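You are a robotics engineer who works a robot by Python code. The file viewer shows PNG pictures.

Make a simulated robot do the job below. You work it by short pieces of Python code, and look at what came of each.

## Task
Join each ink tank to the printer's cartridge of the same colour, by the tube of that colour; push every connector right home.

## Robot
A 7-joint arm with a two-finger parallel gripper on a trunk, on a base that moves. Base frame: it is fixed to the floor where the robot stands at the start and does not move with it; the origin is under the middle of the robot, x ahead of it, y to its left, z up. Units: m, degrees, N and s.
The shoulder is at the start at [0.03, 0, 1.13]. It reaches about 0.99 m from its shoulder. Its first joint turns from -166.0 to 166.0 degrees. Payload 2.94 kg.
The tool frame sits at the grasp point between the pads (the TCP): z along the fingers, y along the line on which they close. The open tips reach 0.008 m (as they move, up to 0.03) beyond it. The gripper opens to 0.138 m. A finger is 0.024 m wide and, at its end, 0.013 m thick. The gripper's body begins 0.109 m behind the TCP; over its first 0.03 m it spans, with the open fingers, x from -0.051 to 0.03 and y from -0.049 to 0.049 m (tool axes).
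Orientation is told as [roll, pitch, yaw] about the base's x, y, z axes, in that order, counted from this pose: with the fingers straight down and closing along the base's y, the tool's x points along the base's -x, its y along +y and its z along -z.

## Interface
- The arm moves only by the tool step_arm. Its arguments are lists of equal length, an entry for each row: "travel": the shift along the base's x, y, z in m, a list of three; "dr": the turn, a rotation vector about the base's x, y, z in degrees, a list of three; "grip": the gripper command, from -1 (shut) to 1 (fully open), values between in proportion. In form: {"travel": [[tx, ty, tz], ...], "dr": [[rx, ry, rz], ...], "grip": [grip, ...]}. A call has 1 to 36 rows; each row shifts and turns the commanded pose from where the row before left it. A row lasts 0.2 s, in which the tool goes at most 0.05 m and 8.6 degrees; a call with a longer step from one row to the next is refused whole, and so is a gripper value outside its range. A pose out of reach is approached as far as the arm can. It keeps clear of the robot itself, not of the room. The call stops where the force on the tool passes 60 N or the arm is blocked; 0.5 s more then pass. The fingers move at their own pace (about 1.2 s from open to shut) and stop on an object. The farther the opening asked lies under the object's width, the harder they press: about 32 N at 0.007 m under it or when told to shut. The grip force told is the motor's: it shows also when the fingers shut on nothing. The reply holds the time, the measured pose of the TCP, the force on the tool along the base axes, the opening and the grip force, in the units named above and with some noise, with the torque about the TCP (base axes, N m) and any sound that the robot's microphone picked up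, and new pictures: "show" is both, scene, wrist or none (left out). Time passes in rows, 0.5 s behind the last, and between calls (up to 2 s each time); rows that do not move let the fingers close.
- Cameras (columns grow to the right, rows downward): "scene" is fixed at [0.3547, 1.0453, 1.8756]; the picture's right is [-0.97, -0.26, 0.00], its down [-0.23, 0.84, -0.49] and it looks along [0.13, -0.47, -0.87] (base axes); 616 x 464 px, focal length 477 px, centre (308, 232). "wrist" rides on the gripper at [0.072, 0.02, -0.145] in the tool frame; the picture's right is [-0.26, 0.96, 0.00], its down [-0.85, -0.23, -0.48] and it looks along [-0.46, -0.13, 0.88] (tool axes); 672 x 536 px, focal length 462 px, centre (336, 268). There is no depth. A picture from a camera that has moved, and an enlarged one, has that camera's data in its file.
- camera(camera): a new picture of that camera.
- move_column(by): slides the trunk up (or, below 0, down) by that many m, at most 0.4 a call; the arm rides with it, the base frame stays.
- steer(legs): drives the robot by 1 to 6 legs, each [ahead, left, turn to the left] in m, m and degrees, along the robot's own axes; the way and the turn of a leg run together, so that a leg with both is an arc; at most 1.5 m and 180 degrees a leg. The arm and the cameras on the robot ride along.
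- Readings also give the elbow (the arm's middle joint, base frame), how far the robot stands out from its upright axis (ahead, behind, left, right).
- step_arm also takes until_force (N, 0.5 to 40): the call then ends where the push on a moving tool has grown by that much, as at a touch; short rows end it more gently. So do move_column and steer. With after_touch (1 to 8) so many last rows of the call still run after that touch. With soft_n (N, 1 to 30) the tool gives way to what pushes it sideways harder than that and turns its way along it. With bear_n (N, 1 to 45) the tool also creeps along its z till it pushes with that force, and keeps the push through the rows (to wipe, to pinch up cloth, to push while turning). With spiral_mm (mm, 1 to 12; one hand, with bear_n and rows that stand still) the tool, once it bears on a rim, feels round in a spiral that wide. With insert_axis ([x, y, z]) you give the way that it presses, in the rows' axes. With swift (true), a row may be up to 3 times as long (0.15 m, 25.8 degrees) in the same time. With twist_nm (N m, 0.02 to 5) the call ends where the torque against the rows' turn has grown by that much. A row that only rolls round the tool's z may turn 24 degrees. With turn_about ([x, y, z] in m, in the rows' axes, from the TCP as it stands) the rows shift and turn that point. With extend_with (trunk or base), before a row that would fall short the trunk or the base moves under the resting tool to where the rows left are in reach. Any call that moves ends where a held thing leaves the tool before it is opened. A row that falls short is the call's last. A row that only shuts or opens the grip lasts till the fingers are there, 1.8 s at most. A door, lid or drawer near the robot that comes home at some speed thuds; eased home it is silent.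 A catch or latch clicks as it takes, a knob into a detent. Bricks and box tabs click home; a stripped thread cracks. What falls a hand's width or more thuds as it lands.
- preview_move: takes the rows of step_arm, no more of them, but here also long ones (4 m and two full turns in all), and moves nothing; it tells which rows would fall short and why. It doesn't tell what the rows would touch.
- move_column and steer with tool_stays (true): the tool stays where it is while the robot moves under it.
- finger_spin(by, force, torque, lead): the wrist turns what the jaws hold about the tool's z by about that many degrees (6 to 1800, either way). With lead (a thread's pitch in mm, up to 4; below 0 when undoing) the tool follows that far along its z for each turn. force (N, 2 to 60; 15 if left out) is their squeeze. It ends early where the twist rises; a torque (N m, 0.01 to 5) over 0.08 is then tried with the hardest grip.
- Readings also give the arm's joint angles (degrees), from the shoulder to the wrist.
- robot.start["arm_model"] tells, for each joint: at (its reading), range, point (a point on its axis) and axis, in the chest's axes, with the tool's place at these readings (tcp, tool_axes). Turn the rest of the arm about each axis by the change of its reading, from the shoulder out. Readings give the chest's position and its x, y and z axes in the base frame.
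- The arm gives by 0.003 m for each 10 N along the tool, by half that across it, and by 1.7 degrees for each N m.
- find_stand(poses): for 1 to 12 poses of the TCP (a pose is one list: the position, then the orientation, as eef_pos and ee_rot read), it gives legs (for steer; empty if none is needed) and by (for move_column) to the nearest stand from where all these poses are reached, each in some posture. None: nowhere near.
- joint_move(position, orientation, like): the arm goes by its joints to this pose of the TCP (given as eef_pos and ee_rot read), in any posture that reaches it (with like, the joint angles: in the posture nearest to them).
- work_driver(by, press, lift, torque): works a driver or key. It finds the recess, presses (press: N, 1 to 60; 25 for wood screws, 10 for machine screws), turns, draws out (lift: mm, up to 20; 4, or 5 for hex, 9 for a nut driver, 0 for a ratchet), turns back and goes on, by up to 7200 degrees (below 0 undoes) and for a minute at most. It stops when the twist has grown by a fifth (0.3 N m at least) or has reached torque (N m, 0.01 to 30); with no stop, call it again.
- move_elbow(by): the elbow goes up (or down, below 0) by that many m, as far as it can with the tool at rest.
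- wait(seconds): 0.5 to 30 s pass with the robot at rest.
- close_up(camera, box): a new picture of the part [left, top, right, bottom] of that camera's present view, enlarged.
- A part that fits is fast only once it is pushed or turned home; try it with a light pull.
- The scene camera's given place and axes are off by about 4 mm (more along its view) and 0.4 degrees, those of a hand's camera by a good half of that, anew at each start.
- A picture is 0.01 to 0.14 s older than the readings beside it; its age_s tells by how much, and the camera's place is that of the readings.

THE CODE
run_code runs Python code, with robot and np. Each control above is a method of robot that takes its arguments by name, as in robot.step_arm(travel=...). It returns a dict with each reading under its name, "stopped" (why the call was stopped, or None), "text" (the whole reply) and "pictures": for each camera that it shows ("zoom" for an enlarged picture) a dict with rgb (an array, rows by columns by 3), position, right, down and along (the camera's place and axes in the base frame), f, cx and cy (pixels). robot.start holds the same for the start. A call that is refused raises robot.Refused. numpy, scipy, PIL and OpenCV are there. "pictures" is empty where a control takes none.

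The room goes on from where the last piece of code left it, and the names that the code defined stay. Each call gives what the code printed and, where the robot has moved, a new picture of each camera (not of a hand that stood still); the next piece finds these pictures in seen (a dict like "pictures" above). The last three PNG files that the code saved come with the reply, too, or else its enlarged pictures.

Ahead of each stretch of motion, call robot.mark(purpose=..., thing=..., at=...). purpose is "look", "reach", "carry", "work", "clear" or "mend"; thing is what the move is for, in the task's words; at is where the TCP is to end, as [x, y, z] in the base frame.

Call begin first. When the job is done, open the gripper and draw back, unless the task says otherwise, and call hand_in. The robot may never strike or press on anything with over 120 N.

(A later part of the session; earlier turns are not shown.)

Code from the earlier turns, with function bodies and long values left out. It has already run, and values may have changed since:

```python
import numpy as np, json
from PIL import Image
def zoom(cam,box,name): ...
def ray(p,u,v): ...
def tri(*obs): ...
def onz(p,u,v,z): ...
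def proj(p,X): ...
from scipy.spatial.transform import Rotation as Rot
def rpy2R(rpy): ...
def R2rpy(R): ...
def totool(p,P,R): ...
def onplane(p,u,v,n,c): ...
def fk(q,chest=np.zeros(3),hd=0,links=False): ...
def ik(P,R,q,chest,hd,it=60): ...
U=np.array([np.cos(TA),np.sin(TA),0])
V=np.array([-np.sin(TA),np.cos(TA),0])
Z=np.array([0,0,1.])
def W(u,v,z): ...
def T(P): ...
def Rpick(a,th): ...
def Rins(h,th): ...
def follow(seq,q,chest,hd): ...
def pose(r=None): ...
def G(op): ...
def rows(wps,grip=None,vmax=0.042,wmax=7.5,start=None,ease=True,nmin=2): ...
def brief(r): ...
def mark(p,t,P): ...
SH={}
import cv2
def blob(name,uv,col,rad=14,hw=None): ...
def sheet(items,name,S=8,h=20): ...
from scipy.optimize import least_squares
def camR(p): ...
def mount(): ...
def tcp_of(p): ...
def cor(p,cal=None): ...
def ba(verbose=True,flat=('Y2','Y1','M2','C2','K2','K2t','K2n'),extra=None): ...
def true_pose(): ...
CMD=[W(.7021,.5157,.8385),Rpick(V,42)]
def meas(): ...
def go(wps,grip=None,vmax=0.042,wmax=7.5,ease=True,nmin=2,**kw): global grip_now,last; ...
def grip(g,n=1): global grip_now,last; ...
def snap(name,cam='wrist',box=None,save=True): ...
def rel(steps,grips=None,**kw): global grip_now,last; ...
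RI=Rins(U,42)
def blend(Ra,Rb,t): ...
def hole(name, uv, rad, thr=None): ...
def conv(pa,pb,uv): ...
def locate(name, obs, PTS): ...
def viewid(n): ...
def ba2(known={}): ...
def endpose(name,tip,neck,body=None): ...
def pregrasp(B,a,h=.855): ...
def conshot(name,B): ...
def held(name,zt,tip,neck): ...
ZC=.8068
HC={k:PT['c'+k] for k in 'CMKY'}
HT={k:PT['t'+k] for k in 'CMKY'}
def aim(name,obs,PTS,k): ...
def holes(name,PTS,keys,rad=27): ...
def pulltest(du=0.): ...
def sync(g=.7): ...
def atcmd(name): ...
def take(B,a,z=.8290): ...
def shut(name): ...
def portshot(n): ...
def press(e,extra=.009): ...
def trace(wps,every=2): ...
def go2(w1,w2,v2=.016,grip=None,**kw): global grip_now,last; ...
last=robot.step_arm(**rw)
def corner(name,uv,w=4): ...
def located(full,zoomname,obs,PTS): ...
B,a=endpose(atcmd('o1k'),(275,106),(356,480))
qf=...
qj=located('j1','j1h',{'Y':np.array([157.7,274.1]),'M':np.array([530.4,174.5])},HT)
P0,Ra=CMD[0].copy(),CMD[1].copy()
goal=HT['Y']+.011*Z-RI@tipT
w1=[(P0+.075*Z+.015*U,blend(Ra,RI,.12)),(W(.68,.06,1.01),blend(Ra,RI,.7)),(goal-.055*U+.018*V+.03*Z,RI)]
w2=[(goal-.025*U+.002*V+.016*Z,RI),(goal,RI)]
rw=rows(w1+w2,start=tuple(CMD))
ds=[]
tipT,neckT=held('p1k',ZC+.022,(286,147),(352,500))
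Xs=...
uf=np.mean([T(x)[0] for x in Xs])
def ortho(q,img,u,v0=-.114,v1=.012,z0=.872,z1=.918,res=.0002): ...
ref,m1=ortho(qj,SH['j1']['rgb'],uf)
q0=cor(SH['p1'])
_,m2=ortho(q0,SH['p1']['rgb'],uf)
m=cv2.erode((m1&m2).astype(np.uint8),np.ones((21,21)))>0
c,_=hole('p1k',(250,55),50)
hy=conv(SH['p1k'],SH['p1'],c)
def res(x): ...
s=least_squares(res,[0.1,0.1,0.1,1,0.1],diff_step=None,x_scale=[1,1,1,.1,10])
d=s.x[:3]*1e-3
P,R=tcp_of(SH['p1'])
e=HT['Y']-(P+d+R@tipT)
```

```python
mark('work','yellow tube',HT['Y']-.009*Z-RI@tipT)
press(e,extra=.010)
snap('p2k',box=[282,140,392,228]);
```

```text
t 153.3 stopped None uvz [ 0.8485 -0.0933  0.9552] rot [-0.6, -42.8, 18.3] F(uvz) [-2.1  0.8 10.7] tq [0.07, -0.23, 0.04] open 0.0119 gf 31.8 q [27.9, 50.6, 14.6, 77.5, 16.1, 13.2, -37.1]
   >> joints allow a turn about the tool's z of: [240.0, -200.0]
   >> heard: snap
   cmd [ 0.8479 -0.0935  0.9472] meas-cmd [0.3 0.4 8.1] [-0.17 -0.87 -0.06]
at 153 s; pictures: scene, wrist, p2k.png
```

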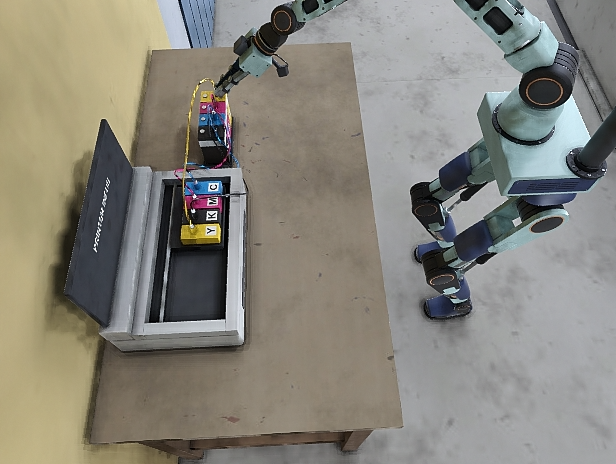

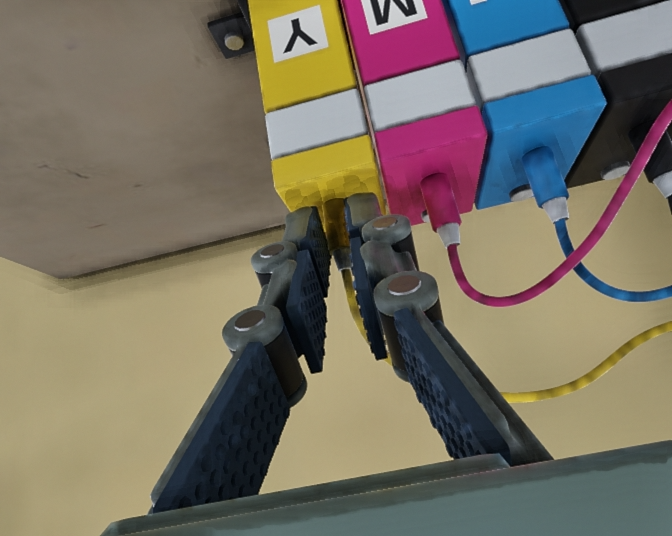

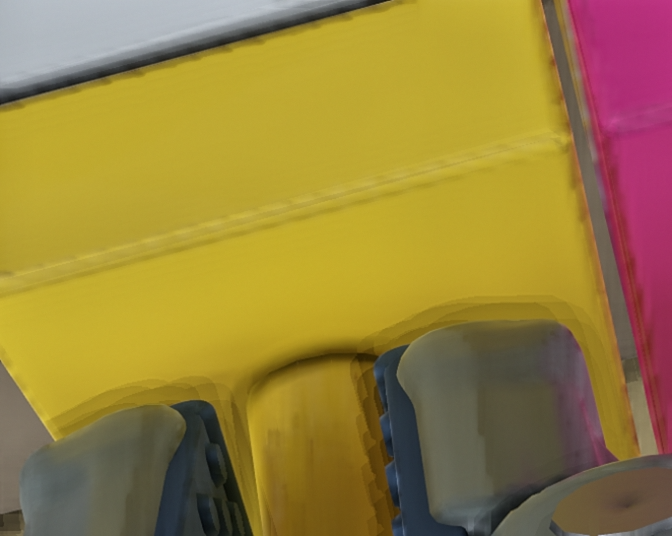

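```python
z0=meas()[0][2]
pulltest(0)
assert last['contact_force'][2]<-1.5 and meas()[0][2]-z0<.002
P=CMD[0].copy();zt=RI[:,2];end=W(.66,-.07,1.06)
mark('clear','yellow tube',end)
grip(G(.0235))
rw=rows([(P-.06*zt+.005*Z,RI),(end,RI)],start=tuple(CMD),vmax=.035);n=len(rw['grip']);rw['grip']=[G(.0235)]*3+[1.0]*(n-3)
last=robot.step_arm(**rw);grip_now=1.0;CMD[0]=end;brief(last)
snap('q1',save=False);snap('qt','scene',box=[170,70,260,170]);snap('qc','scene',box=[160,155,260,255]);
```

```text
t 155.1 stopped None uvz [ 0.8482 -0.0925  0.9565] rot [-0.1, -41.5, 18.2] F(uvz) [ 0.4  1.2 -7.7] tq [0.0, 0.17, 0.04] open 0.0119 gf 32.5 q [27.0, 50.2, 13.3, 76.6, 15.9, 15.4, -36.1]
   >> mean force: [0.36, 1.06, -5.52]
   >> joints allow a turn about the tool's z of: [240.0, -190.0]
   cmd [ 0.8479 -0.0935  0.9599] meas-cmd [ 0.9  1.  -3.9] [-0.25  0.5   0.12]
rise mm 0.6
t 156.5 stopped None uvz [ 0.8496 -0.0928  0.9557] rot [0.0, -41.2, 18.2] F(uvz) [-0.2 -0.4 -0.6] tq [-0.02, -0.01, -0.04] open 0.0235 gf 0.0 q [26.7, 50.4, 12.9, 76.0, 15.8, 16.1, -35.7]
   >> mean force: [-0.9, 0.26, -1.34]
   >> joints allow a turn about the tool's z of: [240.0, -200.0]
t 158.6 stopped None uvz [ 0.6599 -0.069   1.06  ] rot [-0.3, -42.0, 18.3] F(uvz) [ 0.7 -0.5  0.6] tq [-0.02, 0.01, 0.02] open 0.1381 gf 0.0 q [56.8, 18.7, 37.8, 116.4, 26.1, 10.6, -48.8]
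   >> joints allow a turn about the tool's z of: [260.0, -210.0]
at 159 s; pictures: scene, wrist, qt.png, qc.png
```

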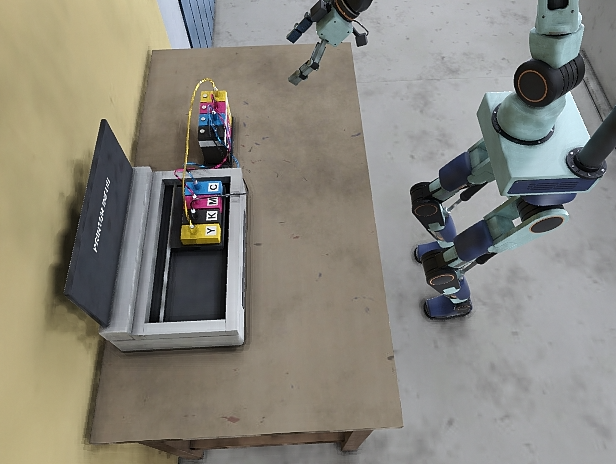

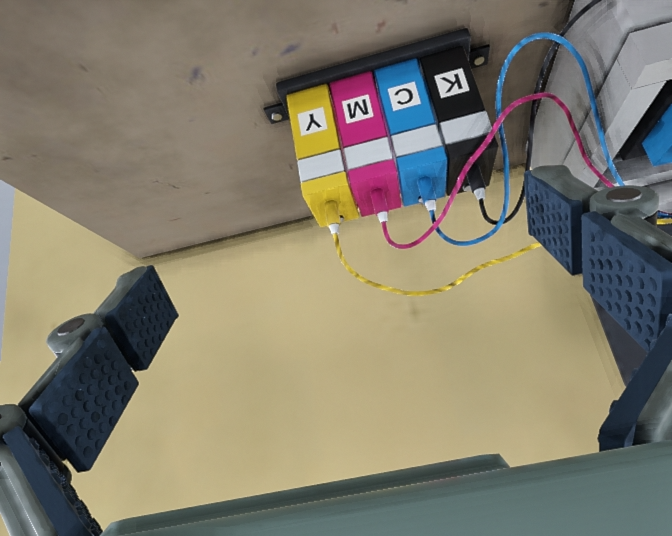

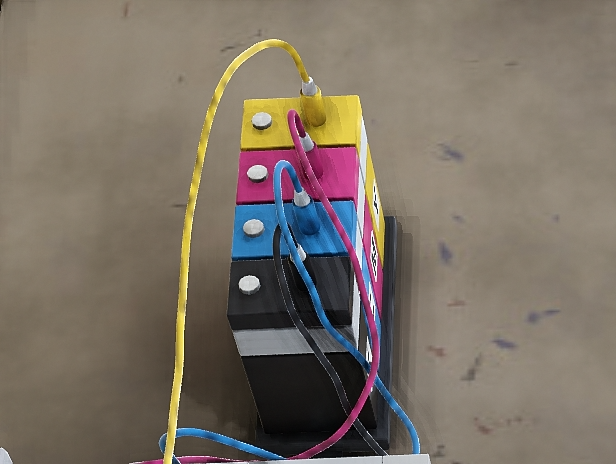

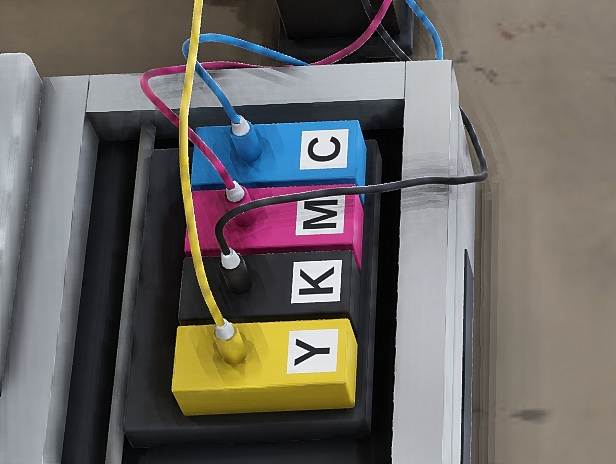

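```python
snap('qw',box=[305,150,505,260],save=False)
for n,PTS in (('qt',HT),('qc',HC),('qw',HT)):
    p=cor(SH[n]);im=cv2.resize(SH[n]['rgb'],None,fx=2,fy=2,interpolation=cv2.INTER_CUBIC)
    for k,X in PTS.items():
        for h in (0,.0305):
            c=proj(p,X+h*Z)*2;cv2.drawMarker(im,(int(c[0]),int(c[1])),(0,255,0),cv2.MARKER_CROSS,12,1)
    Image.fromarray(im).save(n+'_chk.png')
```

```text
at 159 s; pictures: qt_chk.png, qc_chk.png, qw_chk.png
```

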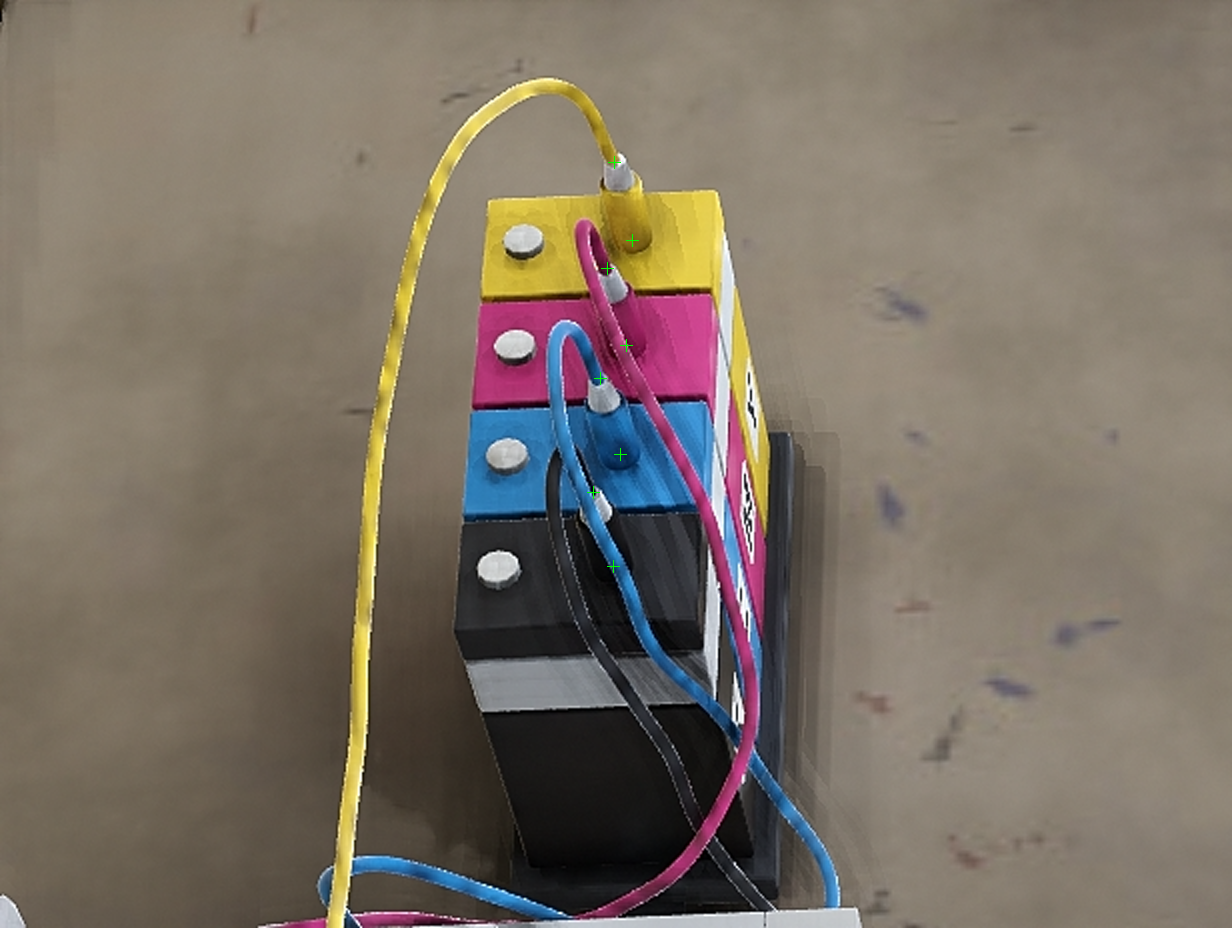

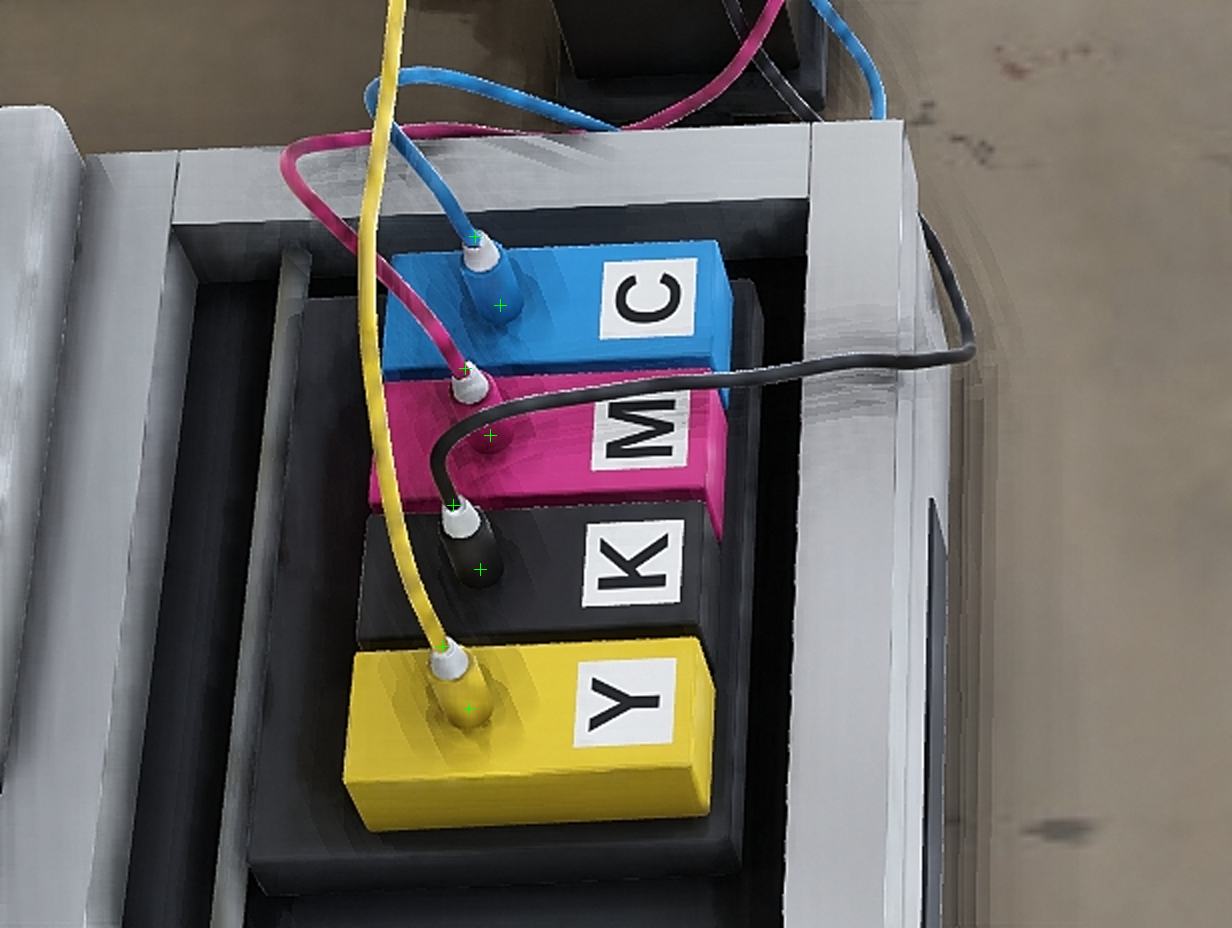

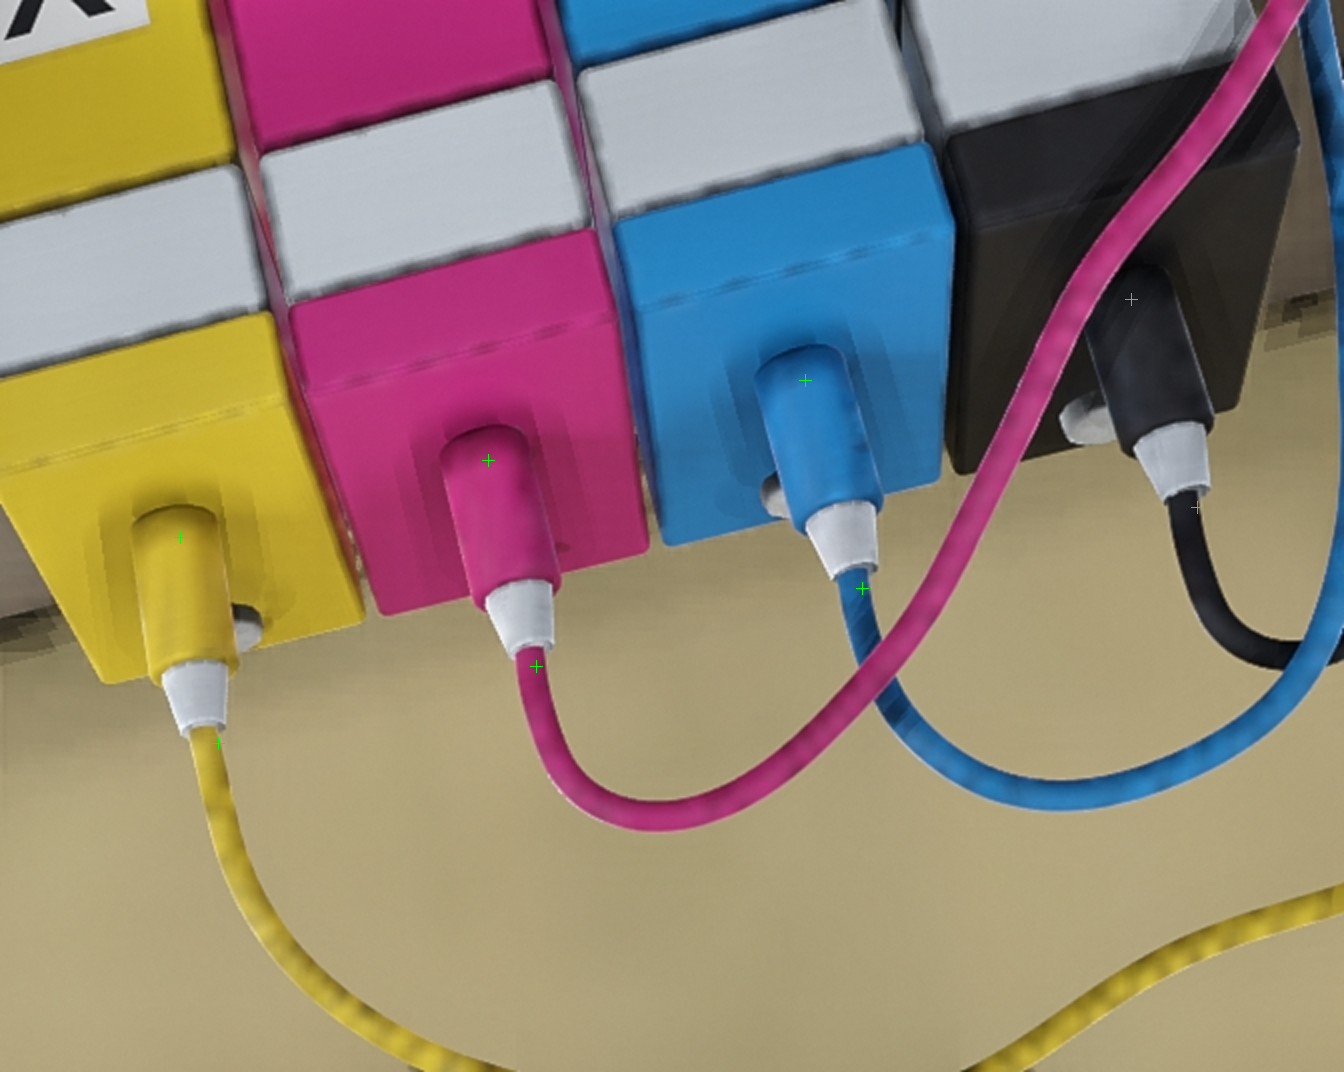

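Request:
hand_in()

```text
Handed in.
```

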